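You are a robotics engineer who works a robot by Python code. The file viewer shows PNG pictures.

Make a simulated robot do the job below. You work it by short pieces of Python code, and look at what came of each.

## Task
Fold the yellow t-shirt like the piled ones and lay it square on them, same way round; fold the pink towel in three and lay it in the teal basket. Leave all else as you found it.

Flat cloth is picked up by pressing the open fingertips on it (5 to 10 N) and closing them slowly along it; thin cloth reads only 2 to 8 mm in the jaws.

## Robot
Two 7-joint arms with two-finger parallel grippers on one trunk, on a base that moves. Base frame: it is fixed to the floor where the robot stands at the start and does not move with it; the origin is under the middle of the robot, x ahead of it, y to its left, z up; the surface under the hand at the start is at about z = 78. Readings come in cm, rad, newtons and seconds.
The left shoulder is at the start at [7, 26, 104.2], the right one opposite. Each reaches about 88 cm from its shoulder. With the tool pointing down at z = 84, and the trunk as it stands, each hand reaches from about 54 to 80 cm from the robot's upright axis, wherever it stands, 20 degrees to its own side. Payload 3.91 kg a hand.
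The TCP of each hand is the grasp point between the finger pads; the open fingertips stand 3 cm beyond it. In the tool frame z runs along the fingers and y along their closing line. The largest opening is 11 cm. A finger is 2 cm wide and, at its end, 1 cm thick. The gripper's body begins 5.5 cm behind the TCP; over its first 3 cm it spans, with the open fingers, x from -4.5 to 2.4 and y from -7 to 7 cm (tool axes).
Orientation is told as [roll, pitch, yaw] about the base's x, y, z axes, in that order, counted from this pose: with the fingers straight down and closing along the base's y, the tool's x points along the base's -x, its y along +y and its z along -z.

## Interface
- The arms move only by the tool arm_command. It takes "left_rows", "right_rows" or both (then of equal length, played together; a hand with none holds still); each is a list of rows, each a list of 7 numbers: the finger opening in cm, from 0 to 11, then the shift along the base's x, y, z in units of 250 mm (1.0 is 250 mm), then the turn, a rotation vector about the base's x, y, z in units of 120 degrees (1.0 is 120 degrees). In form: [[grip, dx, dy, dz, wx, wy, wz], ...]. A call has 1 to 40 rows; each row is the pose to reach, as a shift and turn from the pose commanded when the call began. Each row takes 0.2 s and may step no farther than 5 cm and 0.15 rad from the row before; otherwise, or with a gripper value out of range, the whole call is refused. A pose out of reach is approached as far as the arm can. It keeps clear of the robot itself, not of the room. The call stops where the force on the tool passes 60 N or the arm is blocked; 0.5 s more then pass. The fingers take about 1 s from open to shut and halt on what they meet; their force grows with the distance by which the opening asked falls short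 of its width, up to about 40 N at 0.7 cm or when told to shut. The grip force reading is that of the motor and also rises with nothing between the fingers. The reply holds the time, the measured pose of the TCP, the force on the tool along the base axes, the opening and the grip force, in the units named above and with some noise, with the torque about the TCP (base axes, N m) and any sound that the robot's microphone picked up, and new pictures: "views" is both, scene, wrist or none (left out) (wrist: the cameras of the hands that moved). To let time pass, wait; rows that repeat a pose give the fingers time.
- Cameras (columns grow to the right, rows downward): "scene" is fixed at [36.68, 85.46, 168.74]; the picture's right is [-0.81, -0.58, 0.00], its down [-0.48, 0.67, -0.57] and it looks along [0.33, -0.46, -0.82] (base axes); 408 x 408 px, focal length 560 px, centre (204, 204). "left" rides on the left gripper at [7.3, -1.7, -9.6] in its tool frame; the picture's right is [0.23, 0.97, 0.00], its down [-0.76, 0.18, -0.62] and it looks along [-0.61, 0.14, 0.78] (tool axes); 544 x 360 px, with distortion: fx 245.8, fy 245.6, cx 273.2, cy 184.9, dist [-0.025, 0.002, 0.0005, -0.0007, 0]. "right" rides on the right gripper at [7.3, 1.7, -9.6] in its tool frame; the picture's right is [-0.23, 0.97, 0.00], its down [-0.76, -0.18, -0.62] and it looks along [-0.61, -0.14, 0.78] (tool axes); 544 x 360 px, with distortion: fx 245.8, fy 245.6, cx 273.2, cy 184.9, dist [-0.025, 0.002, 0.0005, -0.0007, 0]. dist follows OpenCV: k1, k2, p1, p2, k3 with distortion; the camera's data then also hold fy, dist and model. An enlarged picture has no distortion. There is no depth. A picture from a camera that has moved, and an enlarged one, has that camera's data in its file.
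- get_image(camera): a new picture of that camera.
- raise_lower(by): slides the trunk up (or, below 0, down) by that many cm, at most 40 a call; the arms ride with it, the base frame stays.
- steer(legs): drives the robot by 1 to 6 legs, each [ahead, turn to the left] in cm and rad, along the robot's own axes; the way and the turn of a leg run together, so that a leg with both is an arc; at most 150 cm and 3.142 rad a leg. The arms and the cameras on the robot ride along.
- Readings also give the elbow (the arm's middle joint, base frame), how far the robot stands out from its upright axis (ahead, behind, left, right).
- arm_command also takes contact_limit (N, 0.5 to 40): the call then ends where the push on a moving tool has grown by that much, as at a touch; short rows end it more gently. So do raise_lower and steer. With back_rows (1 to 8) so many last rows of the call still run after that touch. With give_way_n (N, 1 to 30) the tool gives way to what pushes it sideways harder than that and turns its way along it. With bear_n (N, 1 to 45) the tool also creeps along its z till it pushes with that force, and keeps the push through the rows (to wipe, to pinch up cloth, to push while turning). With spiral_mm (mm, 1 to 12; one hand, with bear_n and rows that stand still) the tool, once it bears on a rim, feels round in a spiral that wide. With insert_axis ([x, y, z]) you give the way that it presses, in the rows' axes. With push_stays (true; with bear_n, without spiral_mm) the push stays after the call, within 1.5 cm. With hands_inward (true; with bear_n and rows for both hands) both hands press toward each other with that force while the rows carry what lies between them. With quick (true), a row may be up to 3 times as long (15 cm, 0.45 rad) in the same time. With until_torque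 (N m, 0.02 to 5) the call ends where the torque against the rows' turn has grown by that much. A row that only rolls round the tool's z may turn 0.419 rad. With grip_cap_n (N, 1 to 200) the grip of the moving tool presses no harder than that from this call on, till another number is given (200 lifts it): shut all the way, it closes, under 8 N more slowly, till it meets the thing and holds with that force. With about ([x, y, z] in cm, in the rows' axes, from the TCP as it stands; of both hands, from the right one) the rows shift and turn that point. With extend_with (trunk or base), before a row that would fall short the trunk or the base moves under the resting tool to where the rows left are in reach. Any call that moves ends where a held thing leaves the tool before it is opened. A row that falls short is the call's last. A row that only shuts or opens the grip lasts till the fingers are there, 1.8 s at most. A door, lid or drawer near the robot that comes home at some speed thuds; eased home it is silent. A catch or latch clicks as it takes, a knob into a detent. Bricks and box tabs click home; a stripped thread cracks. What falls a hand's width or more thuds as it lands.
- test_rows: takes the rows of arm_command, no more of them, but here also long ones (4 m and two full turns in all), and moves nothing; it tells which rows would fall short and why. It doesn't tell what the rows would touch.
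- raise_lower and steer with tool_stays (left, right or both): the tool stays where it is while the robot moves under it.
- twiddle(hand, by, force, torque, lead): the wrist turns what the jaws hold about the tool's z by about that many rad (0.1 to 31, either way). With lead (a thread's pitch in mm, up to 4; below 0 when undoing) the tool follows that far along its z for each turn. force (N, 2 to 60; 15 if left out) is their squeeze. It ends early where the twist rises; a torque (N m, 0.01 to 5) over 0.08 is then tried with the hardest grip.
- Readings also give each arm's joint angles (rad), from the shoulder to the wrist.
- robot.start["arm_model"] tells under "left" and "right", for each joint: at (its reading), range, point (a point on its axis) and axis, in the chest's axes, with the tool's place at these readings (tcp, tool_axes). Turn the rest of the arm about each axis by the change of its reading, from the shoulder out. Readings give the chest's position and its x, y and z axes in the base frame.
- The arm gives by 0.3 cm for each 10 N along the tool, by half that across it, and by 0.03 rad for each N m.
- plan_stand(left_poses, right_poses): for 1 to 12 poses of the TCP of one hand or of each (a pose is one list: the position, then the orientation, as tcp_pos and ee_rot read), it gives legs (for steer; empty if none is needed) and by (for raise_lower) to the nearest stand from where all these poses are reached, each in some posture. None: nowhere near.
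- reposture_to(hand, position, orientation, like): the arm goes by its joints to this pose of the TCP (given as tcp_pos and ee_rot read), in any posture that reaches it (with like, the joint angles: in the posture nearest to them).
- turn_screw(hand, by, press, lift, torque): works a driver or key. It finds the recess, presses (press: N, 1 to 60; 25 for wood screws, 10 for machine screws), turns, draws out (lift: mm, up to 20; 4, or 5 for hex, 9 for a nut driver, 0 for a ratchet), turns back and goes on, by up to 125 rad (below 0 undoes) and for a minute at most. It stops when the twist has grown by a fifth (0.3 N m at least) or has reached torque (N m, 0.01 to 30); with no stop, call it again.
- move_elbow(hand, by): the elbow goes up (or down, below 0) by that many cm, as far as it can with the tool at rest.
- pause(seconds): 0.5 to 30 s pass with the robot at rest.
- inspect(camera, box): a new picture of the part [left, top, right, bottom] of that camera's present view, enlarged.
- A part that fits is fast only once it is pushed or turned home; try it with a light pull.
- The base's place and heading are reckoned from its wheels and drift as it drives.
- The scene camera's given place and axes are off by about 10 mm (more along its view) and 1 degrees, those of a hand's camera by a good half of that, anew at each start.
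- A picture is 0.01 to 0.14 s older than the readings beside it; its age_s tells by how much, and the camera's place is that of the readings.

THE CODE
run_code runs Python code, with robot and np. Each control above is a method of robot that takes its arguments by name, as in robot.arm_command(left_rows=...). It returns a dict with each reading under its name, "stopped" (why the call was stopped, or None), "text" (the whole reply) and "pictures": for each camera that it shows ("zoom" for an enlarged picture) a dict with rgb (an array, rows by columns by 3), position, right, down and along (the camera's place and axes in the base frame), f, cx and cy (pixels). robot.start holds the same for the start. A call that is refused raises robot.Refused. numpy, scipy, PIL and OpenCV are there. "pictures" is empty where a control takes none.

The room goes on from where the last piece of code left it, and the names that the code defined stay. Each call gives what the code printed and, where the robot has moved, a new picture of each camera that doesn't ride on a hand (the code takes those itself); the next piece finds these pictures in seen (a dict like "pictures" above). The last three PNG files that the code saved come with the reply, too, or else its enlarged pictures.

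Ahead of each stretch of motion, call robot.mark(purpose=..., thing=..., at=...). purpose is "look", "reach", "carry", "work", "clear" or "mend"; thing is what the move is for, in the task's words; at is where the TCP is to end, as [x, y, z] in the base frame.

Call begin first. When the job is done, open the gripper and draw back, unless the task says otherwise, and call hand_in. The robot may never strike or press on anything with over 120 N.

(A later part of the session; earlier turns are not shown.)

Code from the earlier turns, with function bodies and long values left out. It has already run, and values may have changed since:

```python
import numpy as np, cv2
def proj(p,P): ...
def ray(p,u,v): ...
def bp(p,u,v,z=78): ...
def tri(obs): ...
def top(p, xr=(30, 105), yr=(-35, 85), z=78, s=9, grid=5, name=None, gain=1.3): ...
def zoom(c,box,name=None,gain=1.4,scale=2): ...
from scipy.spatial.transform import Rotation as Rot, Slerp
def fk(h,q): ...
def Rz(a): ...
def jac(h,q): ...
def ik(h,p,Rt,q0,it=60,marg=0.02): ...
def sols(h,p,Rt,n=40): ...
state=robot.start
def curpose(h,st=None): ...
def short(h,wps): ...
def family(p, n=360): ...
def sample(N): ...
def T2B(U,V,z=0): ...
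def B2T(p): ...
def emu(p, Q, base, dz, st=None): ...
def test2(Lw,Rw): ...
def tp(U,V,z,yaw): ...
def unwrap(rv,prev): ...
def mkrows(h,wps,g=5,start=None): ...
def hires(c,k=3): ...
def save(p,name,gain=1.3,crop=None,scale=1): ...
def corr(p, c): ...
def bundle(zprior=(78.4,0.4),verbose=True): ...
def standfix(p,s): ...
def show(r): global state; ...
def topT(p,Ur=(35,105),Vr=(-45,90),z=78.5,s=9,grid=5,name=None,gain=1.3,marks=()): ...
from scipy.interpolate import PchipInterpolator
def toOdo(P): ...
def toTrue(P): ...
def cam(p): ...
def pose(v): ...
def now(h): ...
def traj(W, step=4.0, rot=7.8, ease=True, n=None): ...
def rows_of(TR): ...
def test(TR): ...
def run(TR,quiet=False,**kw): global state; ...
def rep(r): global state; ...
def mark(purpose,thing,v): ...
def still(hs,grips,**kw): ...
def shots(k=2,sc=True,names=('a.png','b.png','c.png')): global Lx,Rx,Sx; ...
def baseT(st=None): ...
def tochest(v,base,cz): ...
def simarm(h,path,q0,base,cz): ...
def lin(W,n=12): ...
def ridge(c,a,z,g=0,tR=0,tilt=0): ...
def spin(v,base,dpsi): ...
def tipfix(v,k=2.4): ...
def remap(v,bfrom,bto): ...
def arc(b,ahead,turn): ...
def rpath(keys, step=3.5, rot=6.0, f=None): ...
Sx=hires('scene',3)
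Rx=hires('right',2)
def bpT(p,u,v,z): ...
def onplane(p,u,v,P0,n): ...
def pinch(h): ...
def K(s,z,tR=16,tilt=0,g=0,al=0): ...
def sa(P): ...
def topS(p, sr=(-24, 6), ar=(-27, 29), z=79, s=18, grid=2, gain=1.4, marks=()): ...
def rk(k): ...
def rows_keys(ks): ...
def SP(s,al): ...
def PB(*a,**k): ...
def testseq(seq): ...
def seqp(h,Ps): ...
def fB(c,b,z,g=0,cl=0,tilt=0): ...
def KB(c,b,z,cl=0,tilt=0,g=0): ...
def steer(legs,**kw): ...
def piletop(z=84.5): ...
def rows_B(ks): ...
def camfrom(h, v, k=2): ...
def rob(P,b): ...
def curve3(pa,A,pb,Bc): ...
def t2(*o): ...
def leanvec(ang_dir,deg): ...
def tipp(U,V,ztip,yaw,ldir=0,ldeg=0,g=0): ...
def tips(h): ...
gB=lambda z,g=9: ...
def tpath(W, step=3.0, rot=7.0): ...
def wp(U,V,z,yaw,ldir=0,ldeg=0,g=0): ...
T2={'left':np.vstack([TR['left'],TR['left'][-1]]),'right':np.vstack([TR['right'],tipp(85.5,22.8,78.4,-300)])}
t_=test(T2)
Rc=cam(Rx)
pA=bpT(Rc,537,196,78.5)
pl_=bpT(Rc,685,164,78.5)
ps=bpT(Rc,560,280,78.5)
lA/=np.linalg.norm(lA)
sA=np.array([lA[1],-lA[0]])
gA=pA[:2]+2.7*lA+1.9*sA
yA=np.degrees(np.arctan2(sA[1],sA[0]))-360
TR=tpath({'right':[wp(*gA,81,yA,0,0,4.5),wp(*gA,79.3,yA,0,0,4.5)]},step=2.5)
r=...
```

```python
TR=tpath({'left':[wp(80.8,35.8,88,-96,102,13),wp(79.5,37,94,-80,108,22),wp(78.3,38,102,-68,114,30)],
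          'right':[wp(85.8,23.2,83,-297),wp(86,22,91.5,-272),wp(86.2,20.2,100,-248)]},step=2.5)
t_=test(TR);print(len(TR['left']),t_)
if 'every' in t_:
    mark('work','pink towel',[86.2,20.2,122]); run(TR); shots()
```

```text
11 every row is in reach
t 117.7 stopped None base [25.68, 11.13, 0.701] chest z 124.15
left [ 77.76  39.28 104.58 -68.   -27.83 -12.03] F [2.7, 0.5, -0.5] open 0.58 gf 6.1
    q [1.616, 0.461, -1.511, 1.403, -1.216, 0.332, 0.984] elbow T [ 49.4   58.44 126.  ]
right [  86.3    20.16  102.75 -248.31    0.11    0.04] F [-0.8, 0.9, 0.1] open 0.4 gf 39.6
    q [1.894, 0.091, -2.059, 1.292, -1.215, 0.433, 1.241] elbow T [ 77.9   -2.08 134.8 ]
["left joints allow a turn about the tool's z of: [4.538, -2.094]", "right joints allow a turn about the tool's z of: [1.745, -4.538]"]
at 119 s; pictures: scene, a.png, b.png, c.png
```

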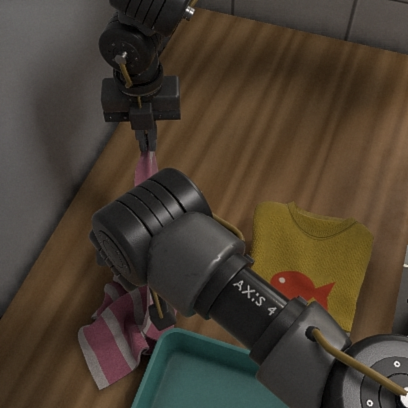

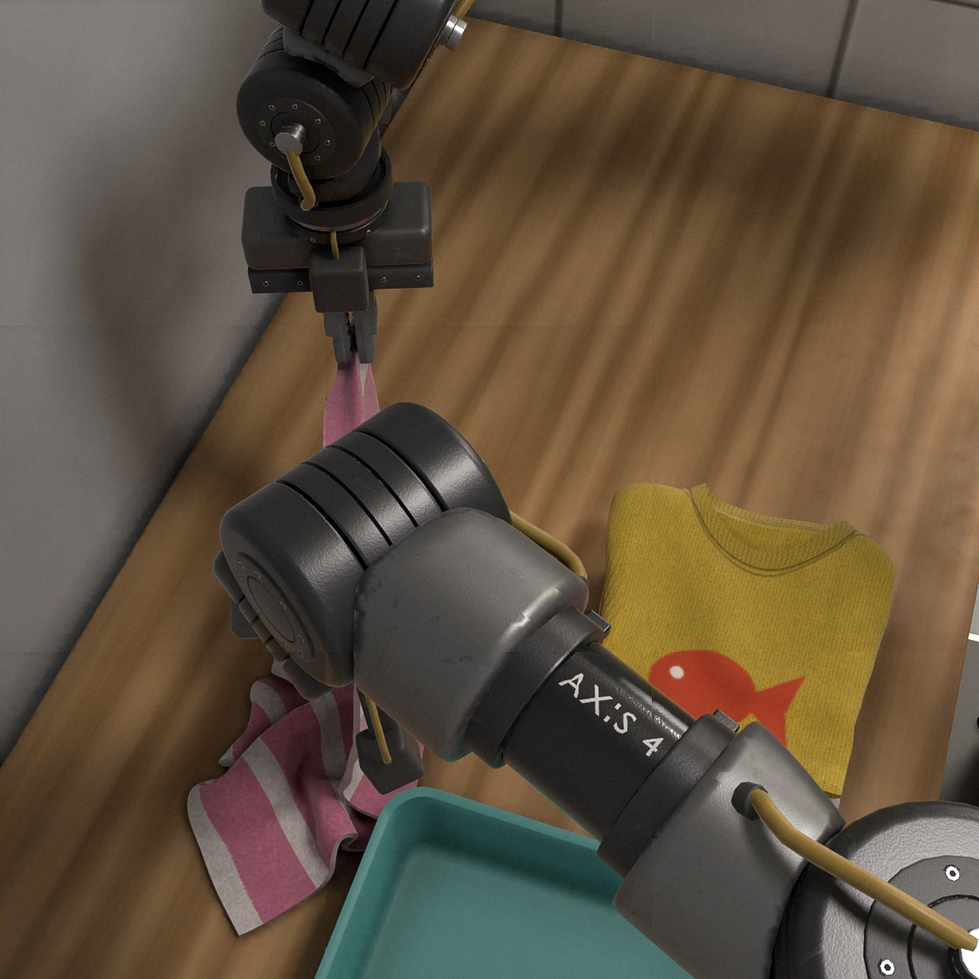

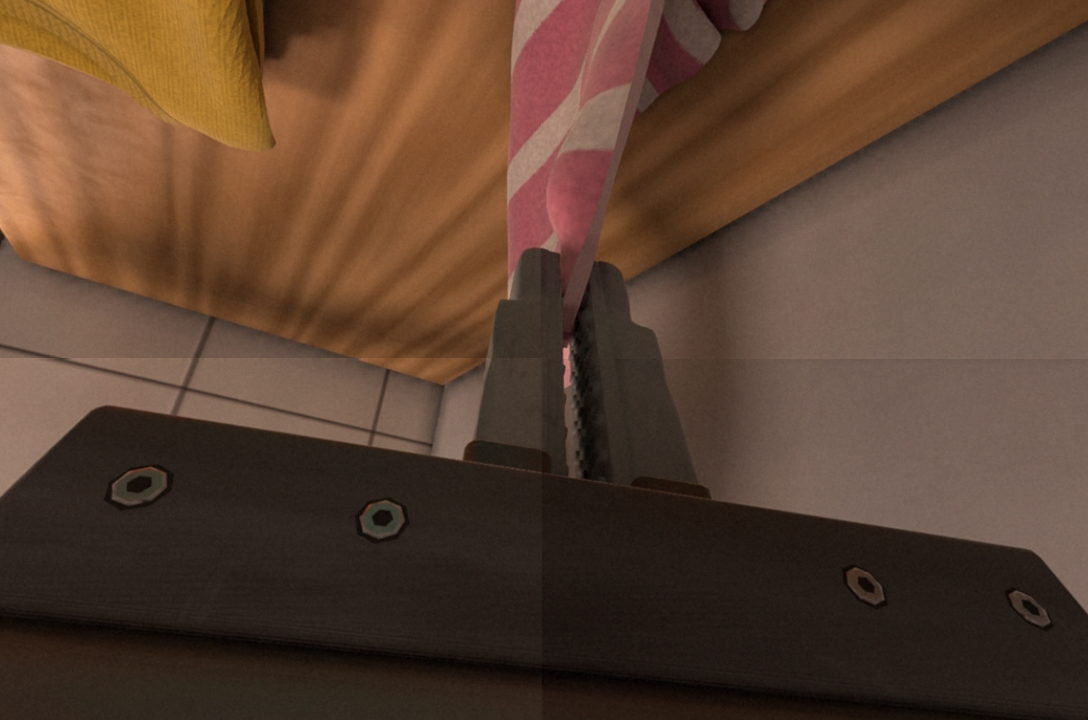

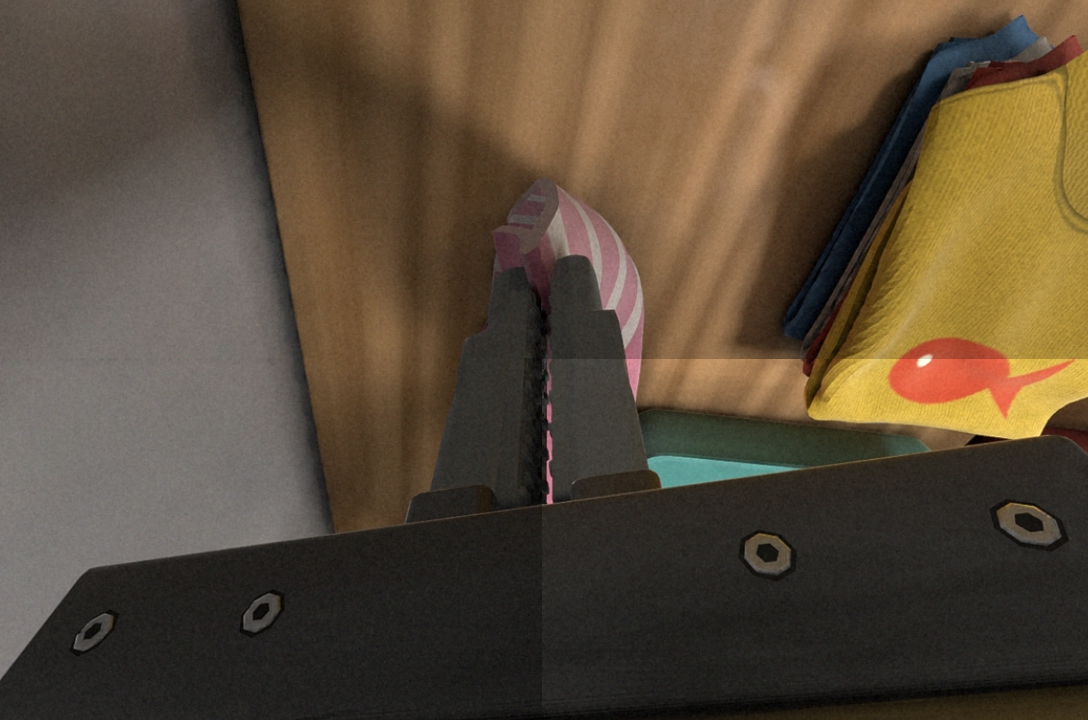

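```python
HT=9.7; DZ=2.0; LL=30
def fT(c,th,z,g=0,ll=None,tilt=0,dz=None):
    # th: direction from the right hand to the left; z: right fingertips; tilt: wrists lean toward the robot
    ll=LL if ll is None else ll; dz=DZ if dz is None else dz
    e=np.array([np.cos(np.radians(th)),np.sin(np.radians(th))]); c=np.array(c,float)
    Ql=Rot.from_rotvec(np.radians([*leanvec(th+90,tilt),0]))*Rot.from_rotvec(np.radians([*leanvec(th,ll),0]))*Rot.from_euler('z',th-180,degrees=True)
    up=Ql.as_matrix()[:,2]; ax=np.cross([0,0,1],up); s=np.linalg.norm(ax); rv=ax/s*np.arctan2(s,up[2]) if s>1e-9 else np.zeros(3)
    Y=(Rot.from_rotvec(-rv)*Ql).as_matrix(); y=np.degrees(np.arctan2(Y[1,0],Y[0,0])); y+=360*np.round((th-180-y)/360)
    return {'left':[*(c+HT*e),z+dz,y,*np.degrees(rv[:2]),g],'right':[*(c-HT*e),z,th-360,*leanvec(th+90,tilt),g]}
def tkeys(ks,step=3.0): return tpath({h:[k[h] for k in ks] for h in('left','right')},step=step)
for ztop,c in ((124,(81.5,28.5)),(122,(81.5,28.5)),(120,(81,28))):
    TR=tkeys([fT((82.2,29.5),113,111),fT(c,113,ztop)],step=3); t_=test(TR); print(ztop,t_[:250])
    if 'every' in t_: break
if 'every' in t_: run(TR); shots()
```

```text
124 every row is in reach
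t 121.6 stopped None base [25.68, 11.13, 0.701] chest z 124.18
left [ 77.14  38.87 128.56 -66.87 -27.46 -11.84] F [2.3, 0.9, -0.7] open 0.58 gf 5.8
    q [2.196, 0.332, -1.834, 1.199, -1.236, 0.888, 1.079] elbow T [ 46.78  52.22 145.  ]
right [  85.29   19.54  126.85 -246.94   -0.16   -0.07] F [-0.9, 1.3, -0.6] open 0.4 gf 40.1
    q [2.381, -0.096, -2.395, 1.07, -1.255, 1.114, 1.007] elbow T [ 67.11   0.19 149.7 ]
["left joints allow a turn about the tool's z of: [4.712, -1.92]", "right joints allow a turn about the tool's z of: [2.094, -4.189]"]
at 124 s; pictures: scene, a.png, b.png, c.png
```

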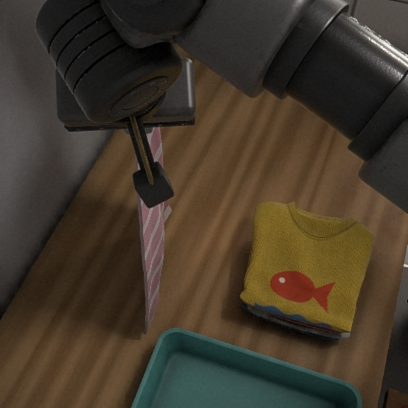

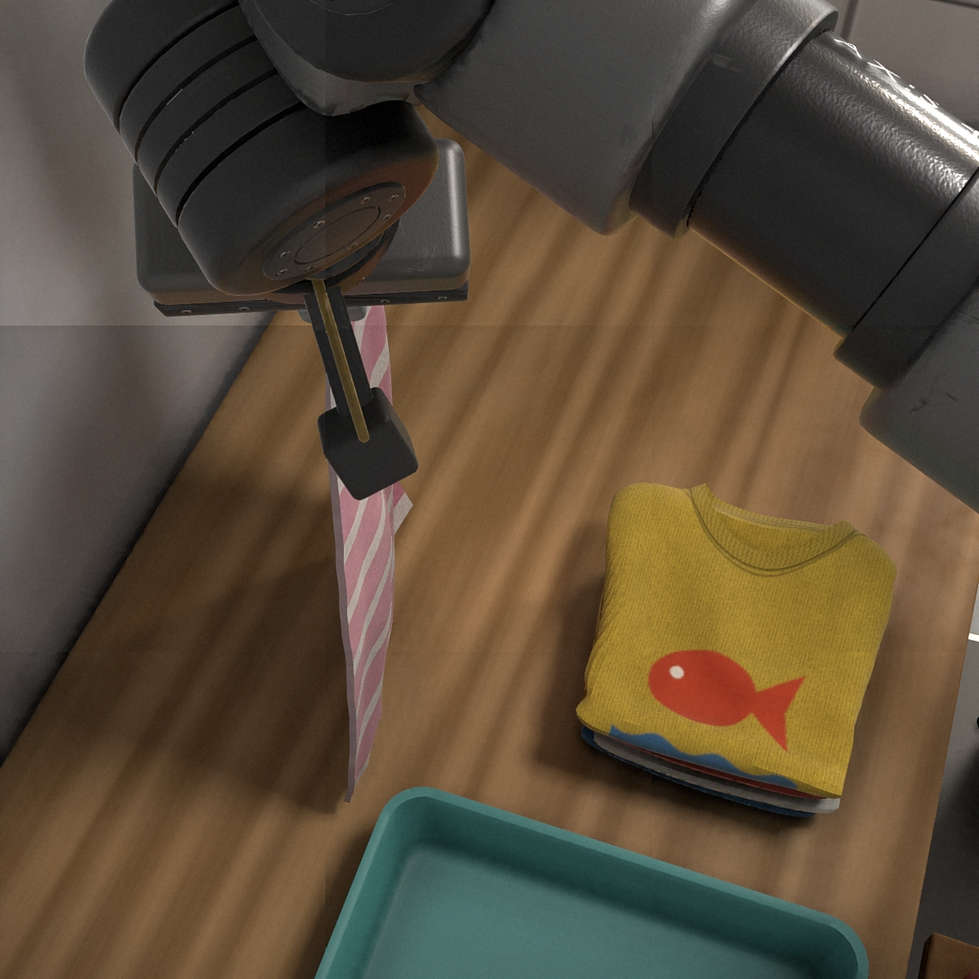

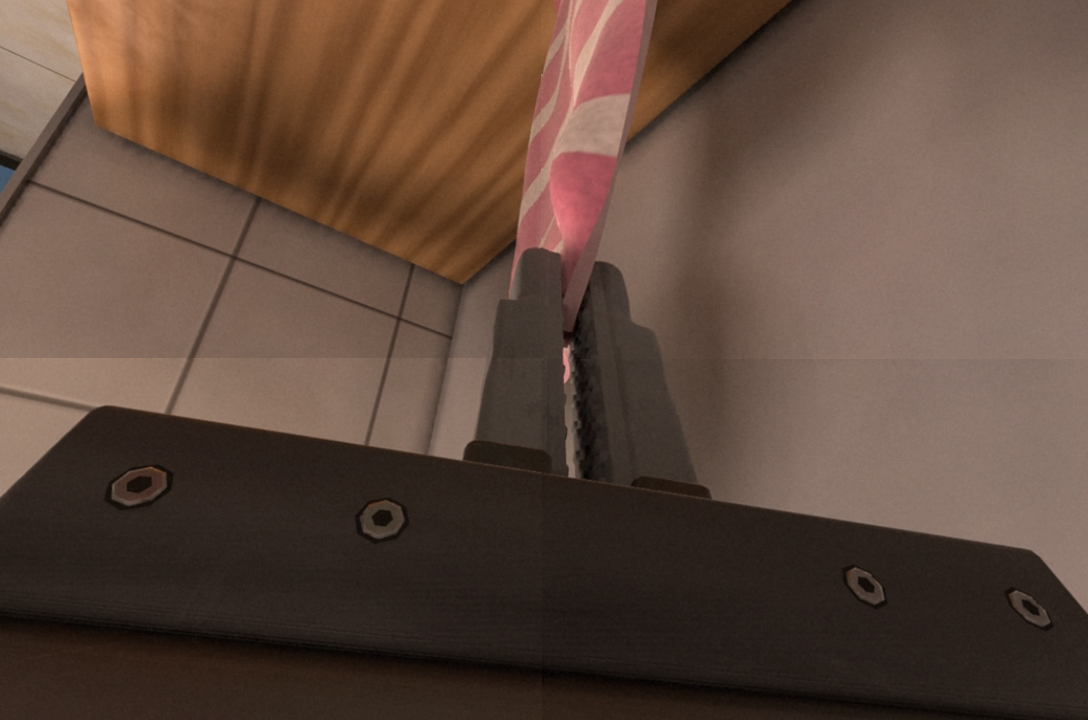

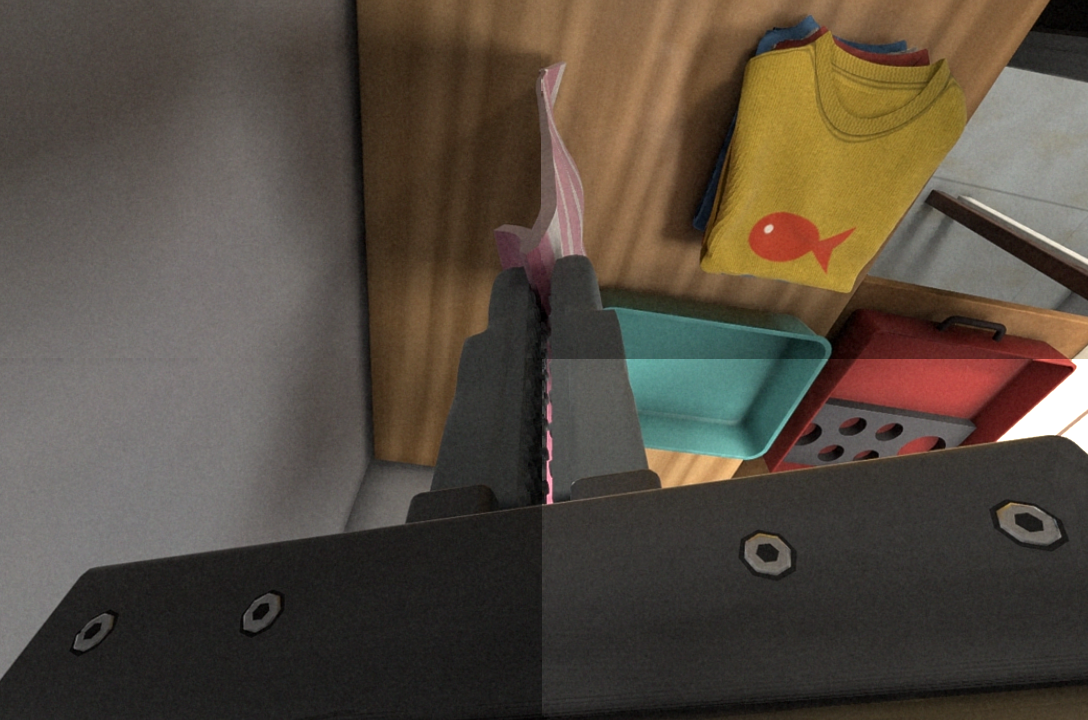

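```python
Sc,Rc=cam(Sx),cam(Rx)
print('D',t2((Sc,413/.8,505/.8),(Rc,565,62)))
for z in (78.3,79,80,82): print(z,'C',bpT(Sc,348/.8,802/.8,z),'D',bpT(Sc,413/.8,505/.8,z),bpT(Rc,565,62,z))
print(tips('left'),tips('right'))
zoom('scene',[120,260,200,345],'a.png',gain=1.6);zoom('right',[240,15,320,135],'b.png',gain=1.6);zoom('scene',[130,180,200,250],'c.png',gain=1.6);
```

```text
D (array([83.76, 18.89, 80.73]), np.float64(1.3))
78.3 C [79.54 42.56 78.3 ] D [84.39 17.38 78.3 ] [83.72 19.2  78.3 ]
79 C [79.37 42.79 79.  ] D [84.19 17.8  79.  ] [83.75 19.12 79.  ]
80 C [79.13 43.12 80.  ] D [83.9  18.41 80.  ] [83.8 19.  80. ]
82 C [78.65 43.78 82.  ] D [83.31 19.62 82.  ] [83.89 18.78 82.  ]
[ 77.73  37.5  125.96] [ 85.29  19.53 123.85]
at 124 s; pictures: a.png, b.png, c.png
```

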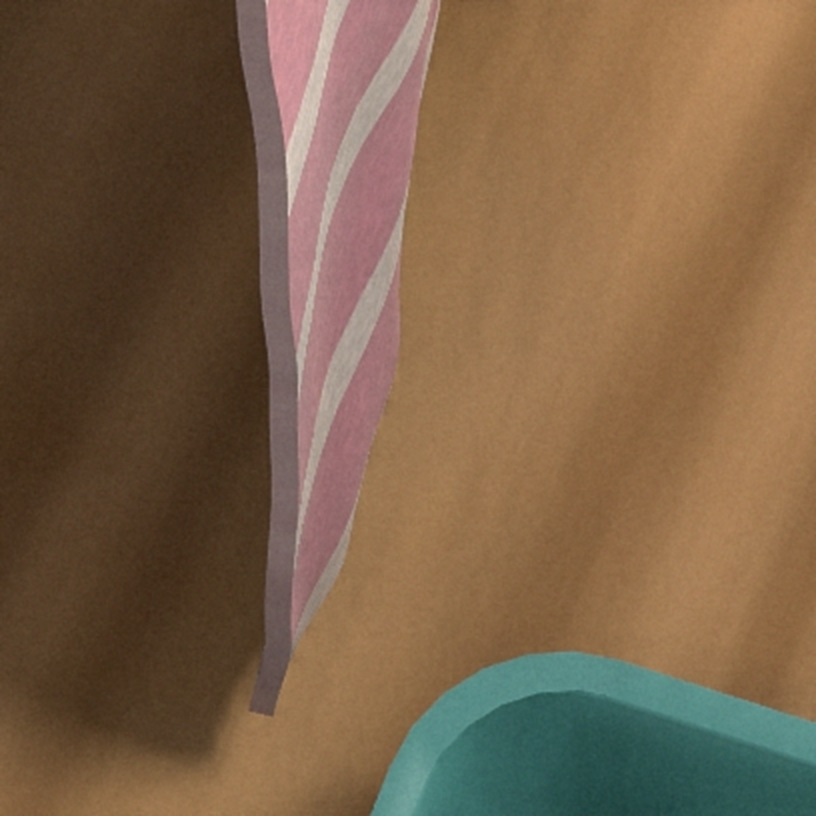

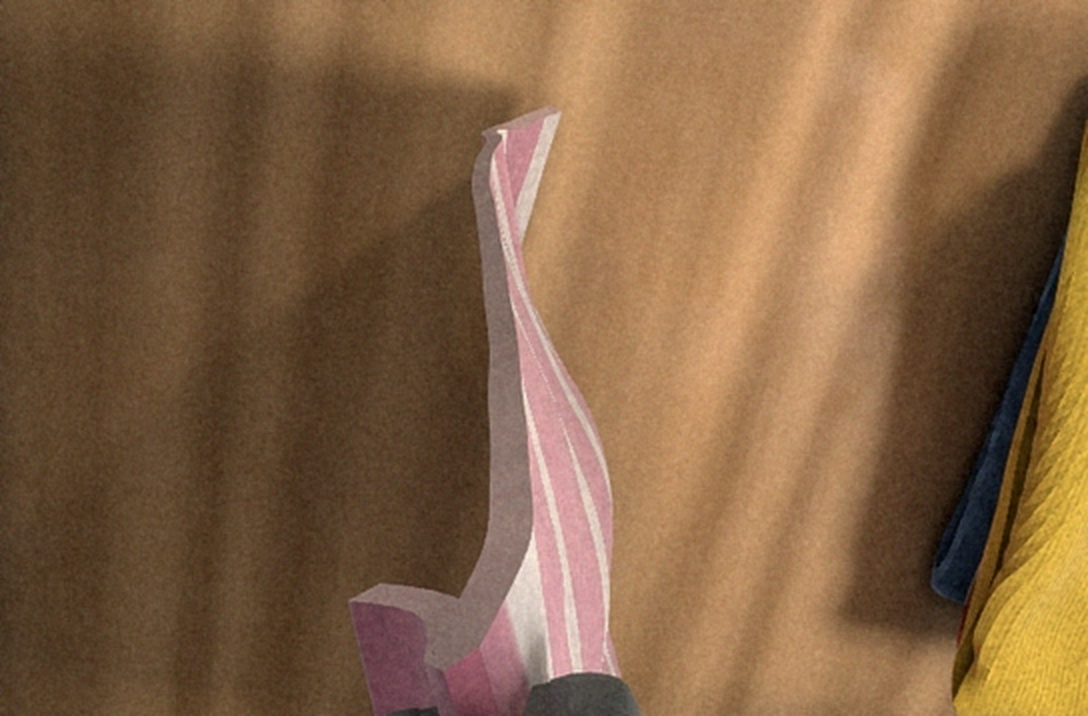

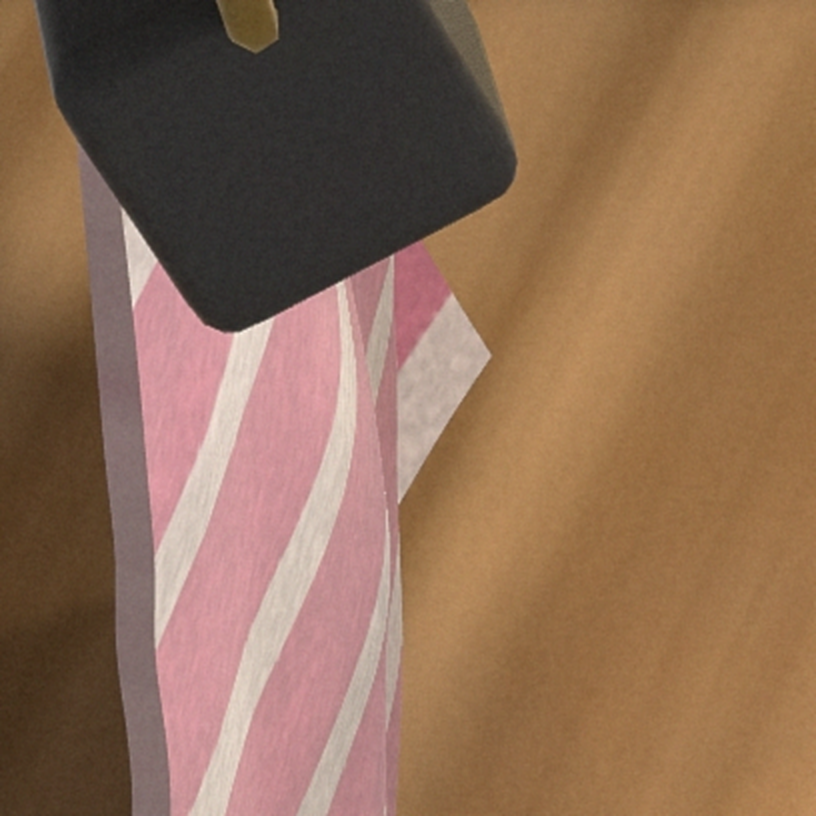

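```python
B=baseT(); b2=arc(B,0,-0.735); print(b2,remap([*B2T(toTrue(state['right_elbow'])),0,0,0,0],B,b2)[:3])
mark('work','pink towel',remap(now('right'),B,b2))
r=steer([[0,-0.735]]); shots()
```

```text
[ 27.35   4.56 -17.97] [ 53.91 -25.35 149.7 ]
t 126.8 stopped None base [25.31, 10.99, -0.021] chest z 124.18
left [  87.42   -2.87  128.56 -108.47  -28.29    9.34] F [2.3, -0.5, -0.6] open 0.54 gf 5.6
    q [2.196, 0.33, -1.834, 1.197, -1.236, 0.887, 1.077] elbow T [ 73.53  27.26 145.  ]
right [  80.65  -22.85  126.82 -288.42   -0.07    0.14] F [0.6, 0.8, -0.4] open 0.4 gf 39.9
    q [2.379, -0.096, -2.396, 1.068, -1.253, 1.115, 1.004] elbow T [ 54.22 -25.14 149.7 ]
baseT [ 26.96   4.53 -17.23] [65.0, 28.0, 43.0, 32.0]
at 128 s; pictures: scene, a.png, b.png, c.png
```

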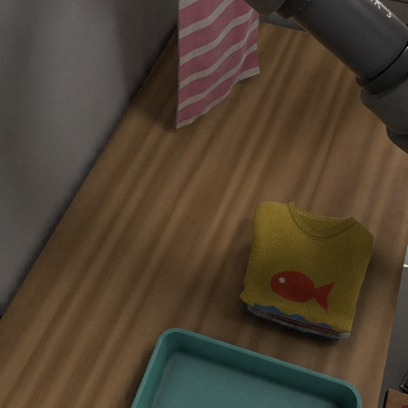

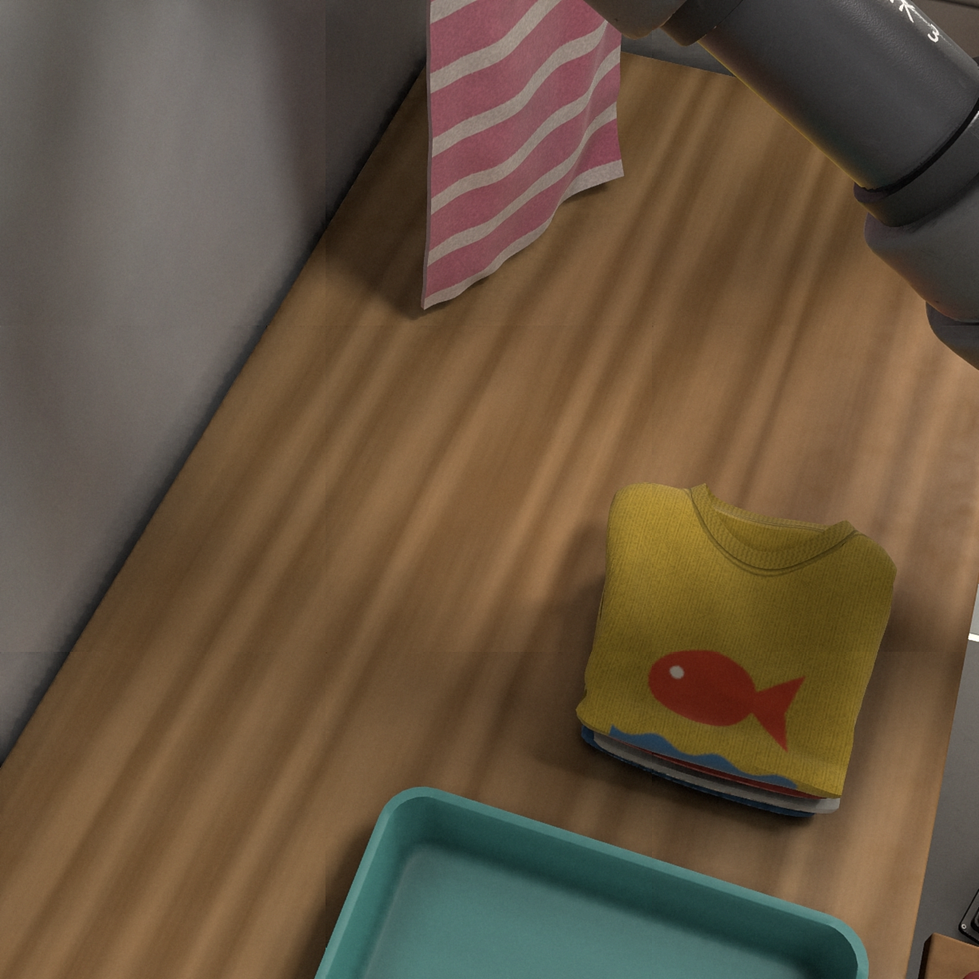

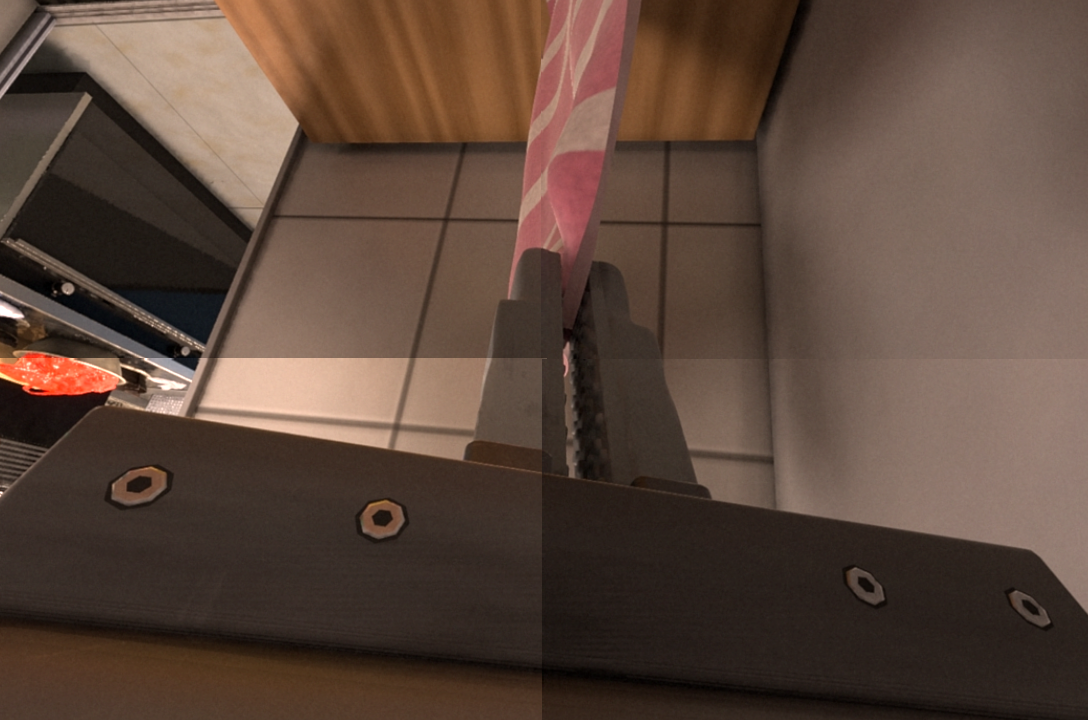

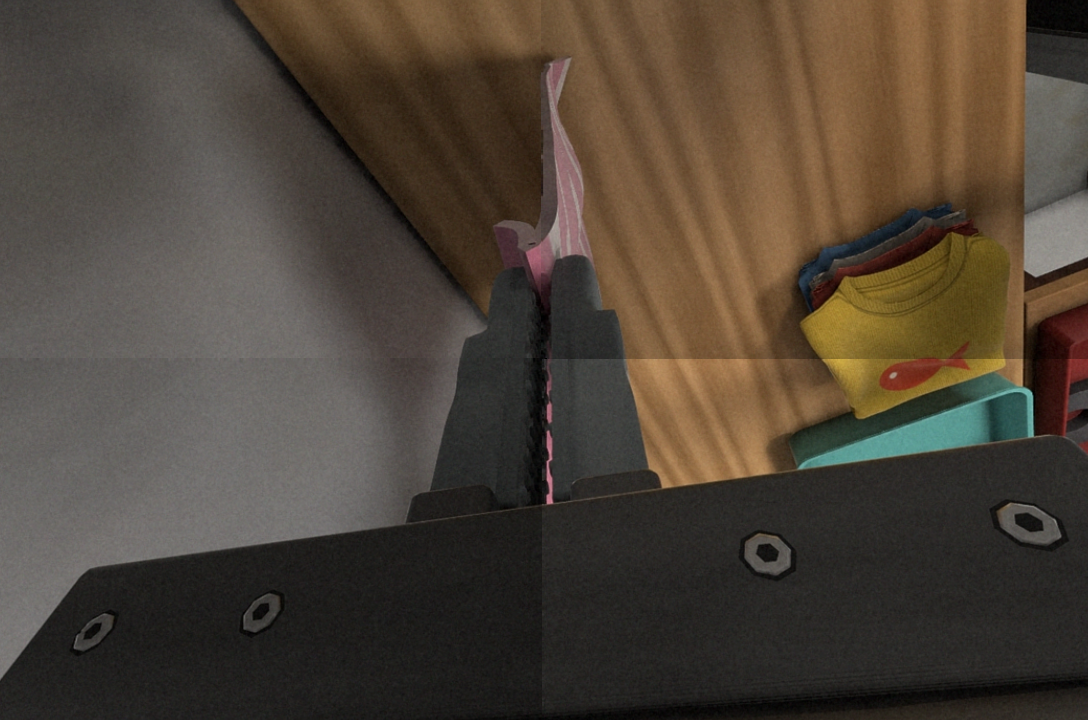

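```python
B=baseT(); TH=71.8; eT=np.array([np.cos(np.radians(TH)),np.sin(np.radians(TH))]); fw=np.array([eT[1],-eT[0]]); O=B[:2].copy()
def XY(x,y): return O+x*fw+y*eT
def xy(P): return np.array([(P[:2]-O)@fw,(P[:2]-O)@eT])
print(xy(tips('left')),xy(tips('right')))
HT=10.35
def KT(x,z,y=-1,dx=0,**k):
    P=fT(XY(x,y),TH,z,**k); P['left'][0]+=dx*fw[0];P['left'][1]+=dx*fw[1]; return P
ks=[KT(63,123.3,0),KT(58.5,120),KT(51,113)]
ks2=[KT(27.5,90),KT(33,88.5,dx=.8,dz=1.5),KT(39.5,79.8,dx=2.7,dz=0,ll=20)]
TR=tkeys(ks+ks2,step=3); t_=test(TR); print(len(TR['left']),t_)
o=simarm('right',TR['right'],state['right_joint angles'],B,124.2);print(o[:,9].min())
if 'every' in t_ and o[:,9].min()>-34:
    mark('work','pink towel',[*XY(39.5,-11.3),82.8]); run(tkeys(ks,step=2.2)); shots()
```

```text
[59.75 10.37] [59.56 -9.24]
27 left hand would fall short: row 16, 17, 18, 19, 20 (row 16: joint 3, 4 at its end (1 is at the shoulder); short by 0.9 cm and 0.035 rad; another posture of the arm reaches the last pose; with extend_with the robot looks for a place from which the rows are in reach)
right hand would fall short: row 18, 19 (row 18: joint 3, 4 at its end (1 is at the shoulder); short by 2.2 cm and 0.017 rad; another posture of the arm reaches the last pose; with extend_with the robot looks for a place from which the rows are in reach)
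-41.2483790488996
at 128 s; pictures: scene
```

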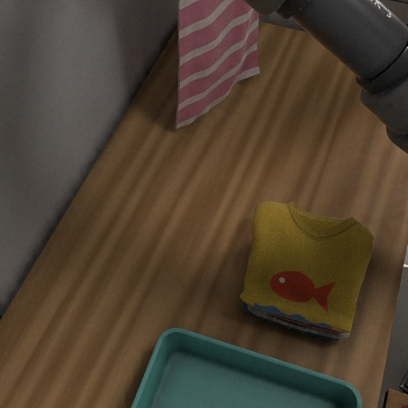

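```python
def KT(x,z,y=-1,dx=0,rl=0,**k):
    P=fT(XY(x,y),TH,z,**k); P['left'][0]+=dx*fw[0];P['left'][1]+=dx*fw[1]
    P['right'][4:6]=np.array(P['right'][4:6])+leanvec(TH,rl); return P
def totcp(P): return {h:tipfix(np.array(P[h],float)+[0,0,3,0,0,0,0],3) for h in P}
for dz in (10,14):
  for rl,y in ((0,-1),(0,1),(8,0),(12,-1)):
    ks=[KT(63,123.3,.5),KT(58.5,120,y),KT(51,113,y,rl=rl/2),KT(40,102,y,rl=rl),KT(28.5,90,y,rl=rl),KT(34,88.5,y,dx=.8,dz=1.5,rl=rl),KT(40.5,79.8,y,dx=2.7,dz=0,ll=20,rl=rl)]
    seq=[({h:now(h) for h in('left','right')},None,dz)]+[(totcp(k),None,dz) for k in ks]
    P=lin([now('right')[:6]]+[s[0]['right'][:6]-[0,0,dz,0,0,0] for s in seq],6)
    o=simarm('right',P,state['right_joint angles'],B,124.2)
    print(dz,rl,y,testseq(seq)[:150],'| elbowV',o[4::5,9].round(0),'q3',o[4::5,2].round(1))
```

```text
10 0 -1 every row is in reach | elbowV [-31. -28. -34. -39. -39. -33. -36. -36.] q3 [-2.2 -2.3 -2.2 -2.1 -2.1 -2.3 -2.3 -2.3]
10 0 1 every row is in reach | elbowV [-31. -28. -33. -37. -37. -31. -34. -35.] q3 [-2.2 -2.3 -2.2 -2.1 -2.1 -2.2 -2.2 -2.3]
10 8 0 every row is in reach | elbowV [-31. -28. -34. -36. -33. -27. -30. -31.] q3 [-2.2 -2.3 -2.2 -2.1 -2.1 -2.3 -2.3 -2.4]
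10 12 -1 every row is in reach | elbowV [-31. -28. -34. -35. -32. -25. -29. -29.] q3 [-2.2 -2.3 -2.2 -2.1 -2.1 -2.3 -2.3 -2.4]
14 0 -1 every row is in reach | elbowV [-32. -30. -35. -39. -38. -33. -36. -35.] q3 [-2.2 -2.3 -2.2 -2.1 -2.2 -2.3 -2.3 -2.3]
14 0 1 every row is in reach | elbowV [-32. -30. -34. -37. -37. -31. -34. -34.] q3 [-2.2 -2.3 -2.2 -2.1 -2.1 -2.3 -2.3 -2.3]
14 8 0 every row is in reach | elbowV [-32. -30. -34. -36. -33. -27. -30. -30.] q3 [-2.2 -2.3 -2.2 -2.1 -2.2 -2.3 -2.3 -2.4]
14 12 -1 every row is in reach | elbowV [-32. -30. -35. -36. -32. -26. -28. -28.] q3 [-2.2 -2.3 -2.2 -2.1 -2.2 -2.3 -2.3 -2.4]
at 128 s; pictures: scene
```

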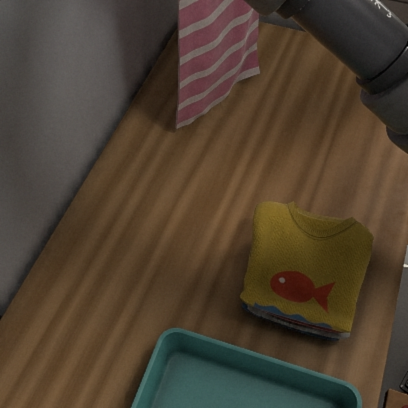

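```python
RL=15
ks=[KT(63,123.3,.3,rl=7),KT(58.5,120,-.3,rl=12),KT(51,113,-.5,rl=RL)]
TR=tkeys(ks,step=2.2); t_=test(TR); o=simarm('right',TR['right'],state['right_joint angles'],B,124.2);print(t_,o[:,9].min())
if 'every' in t_ and o[:,9].min()>-33:
    mark('work','pink towel',[*XY(40,-11),82.8]); run(TR); shots()
```

```text
right hand would fall short: row 2, 3 (row 2: joint 3 at its end (1 is at the shoulder); short by 1.3 cm and 0.035 rad; another posture of the arm reaches the last pose; with extend_with the robot looks for a place from which the rows are in reach) -29.558581628331112
at 128 s; pictures: scene
```

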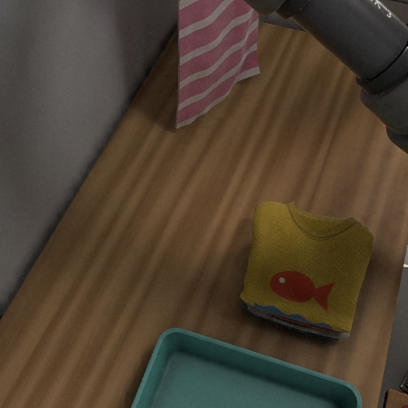

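```python
ks=[KT(62,123.0,0,rl=2),KT(58,120,-.5,rl=9),KT(50.5,113,-.5,rl=RL)]
TR=tkeys(ks,step=2.2); t_=test(TR); o=simarm('right',TR['right'],state['right_joint angles'],B,124.2);print(t_,o[:,9].min())
if 'every' in t_ and o[:,9].min()>-33:
    mark('work','pink towel',[*XY(40,-11),82.8]); run(TR); shots()
```

```text
every row is in reach -29.91308320836354
t 130.7 stopped None base [25.3, 10.99, -0.021] chest z 124.14
left [  78.43   -0.6   117.54 -108.1   -28.7     9.38] F [2.3, -4.0, -1.0] open 0.54 gf 5.1
    q [1.958, 0.588, -1.581, 1.866, -1.114, 0.478, 1.48] elbow T [ 76.66  35.63 136.7 ]
right [  71.83  -20.63  115.91 -288.13  -14.05    4.6 ] F [0.4, 4.6, 0.7] open 0.4 gf 40.5
    q [2.334, -0.003, -2.166, 1.679, -1.232, 0.703, 1.485] elbow T [ 54.35 -28.3  148.99]
["left joints allow a turn about the tool's z of: [4.712, -1.571]", "right joints allow a turn about the tool's z of: [1.571, -4.712]"]
at 132 s; pictures: scene, a.png, b.png, c.png
```

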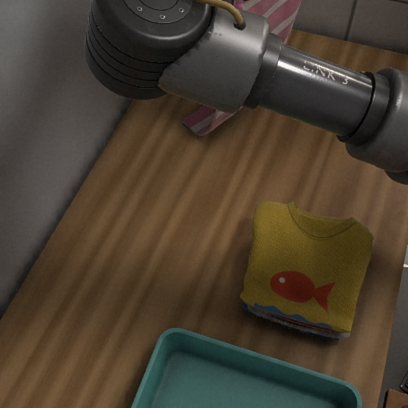

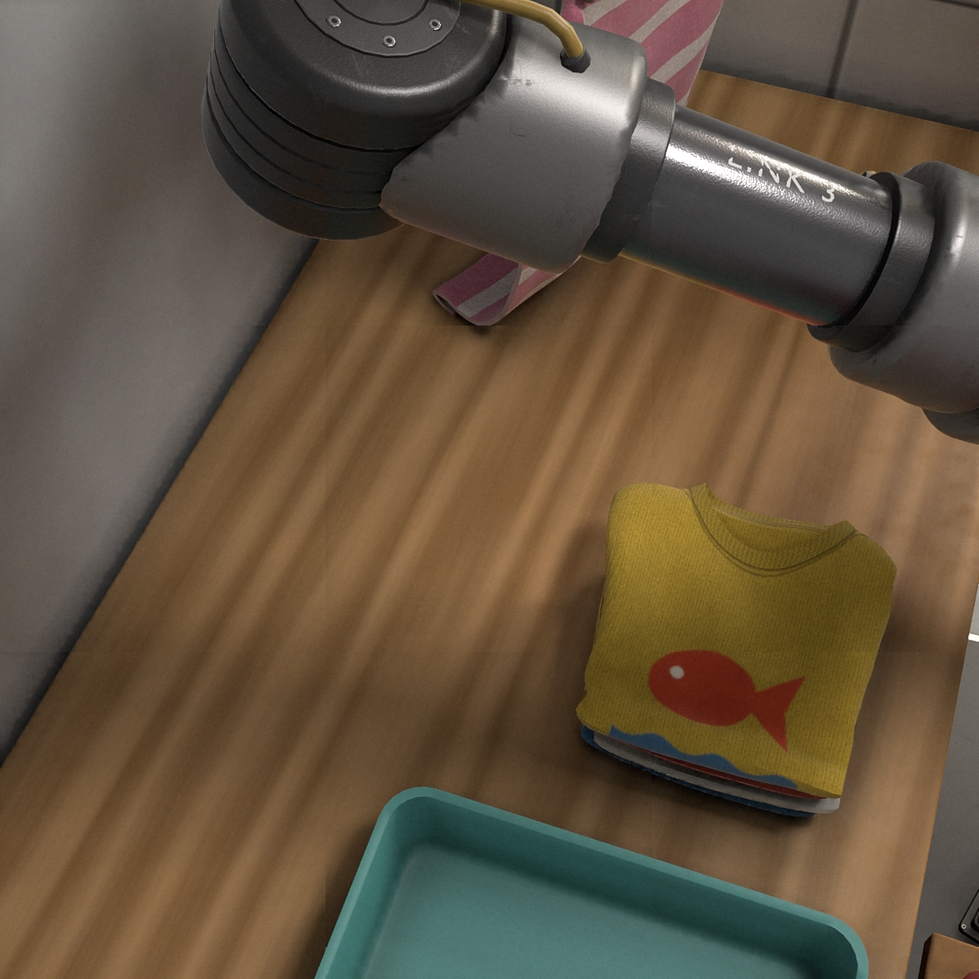

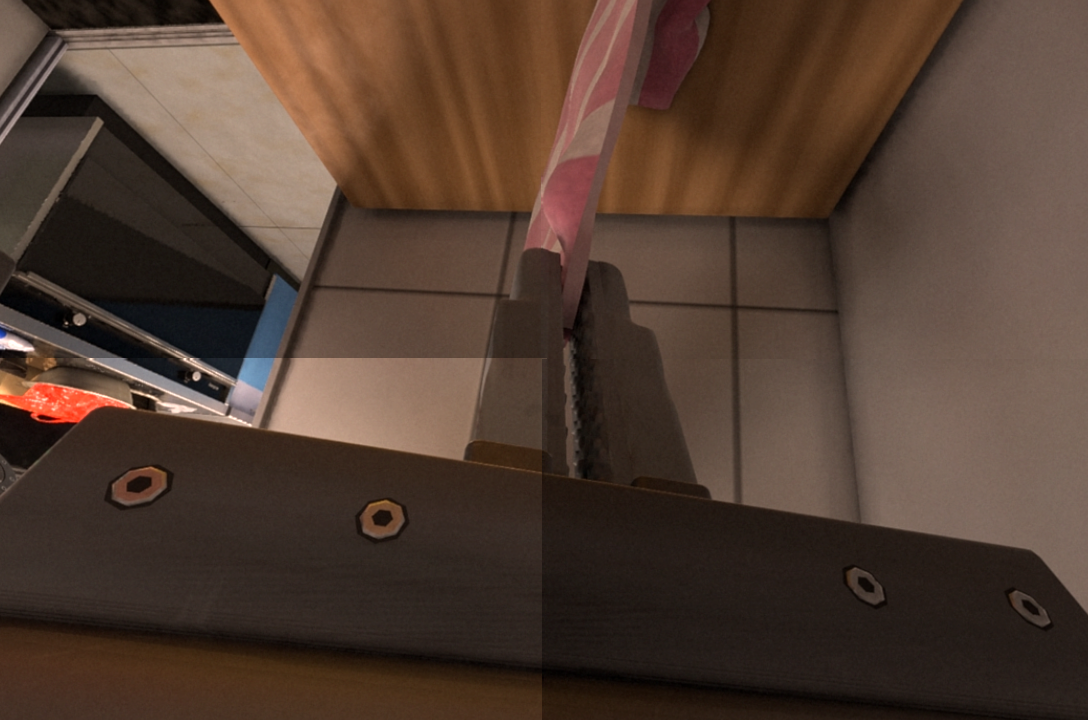

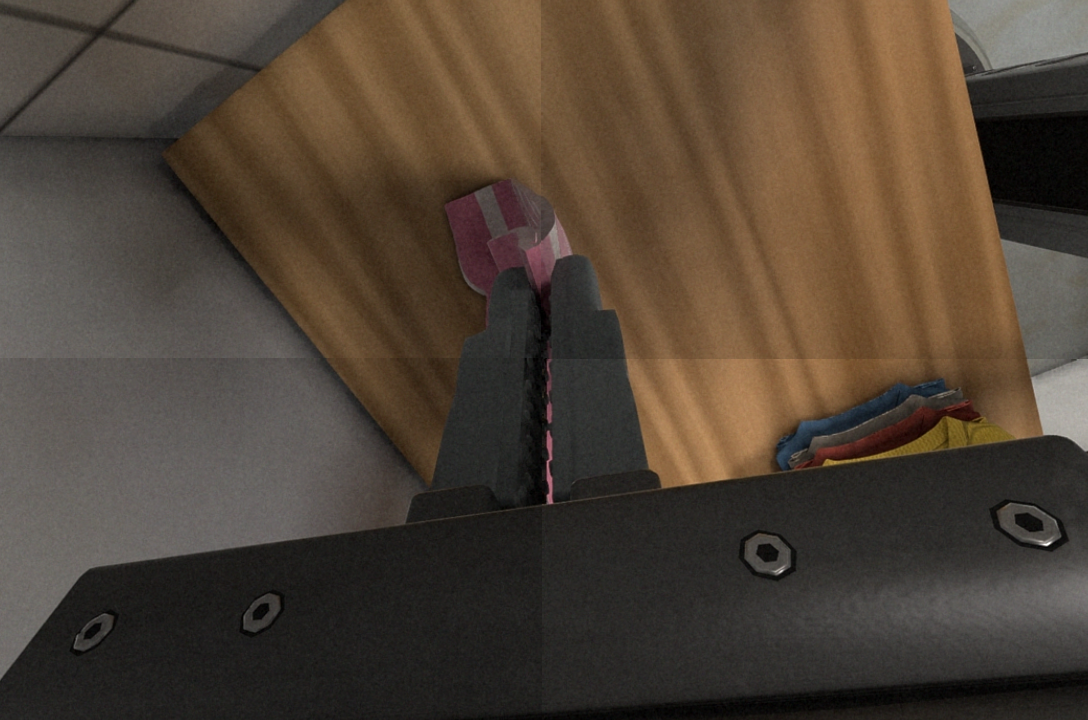

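```python
zoom('scene',[172,95,232,155],'a.png',gain=1.9);zoom('right',[205,80,295,160],'b.png',gain=1.9);zoom('left',[290,0,380,60],'c.png',gain=1.9);
Rc=cam(Rx);Sc=cam(Sx)
print(xy(bpT(Rc,445,203,78.7)),xy(bpT(Rc,470,285,78.7)),xy(bpT(Sc,432/.8,293/.8,78.7)))
```

```text
[ 62.14 -12.07] [62.05 -4.09] [63.77 11.36]
at 132 s; pictures: a.png, b.png, c.png
```

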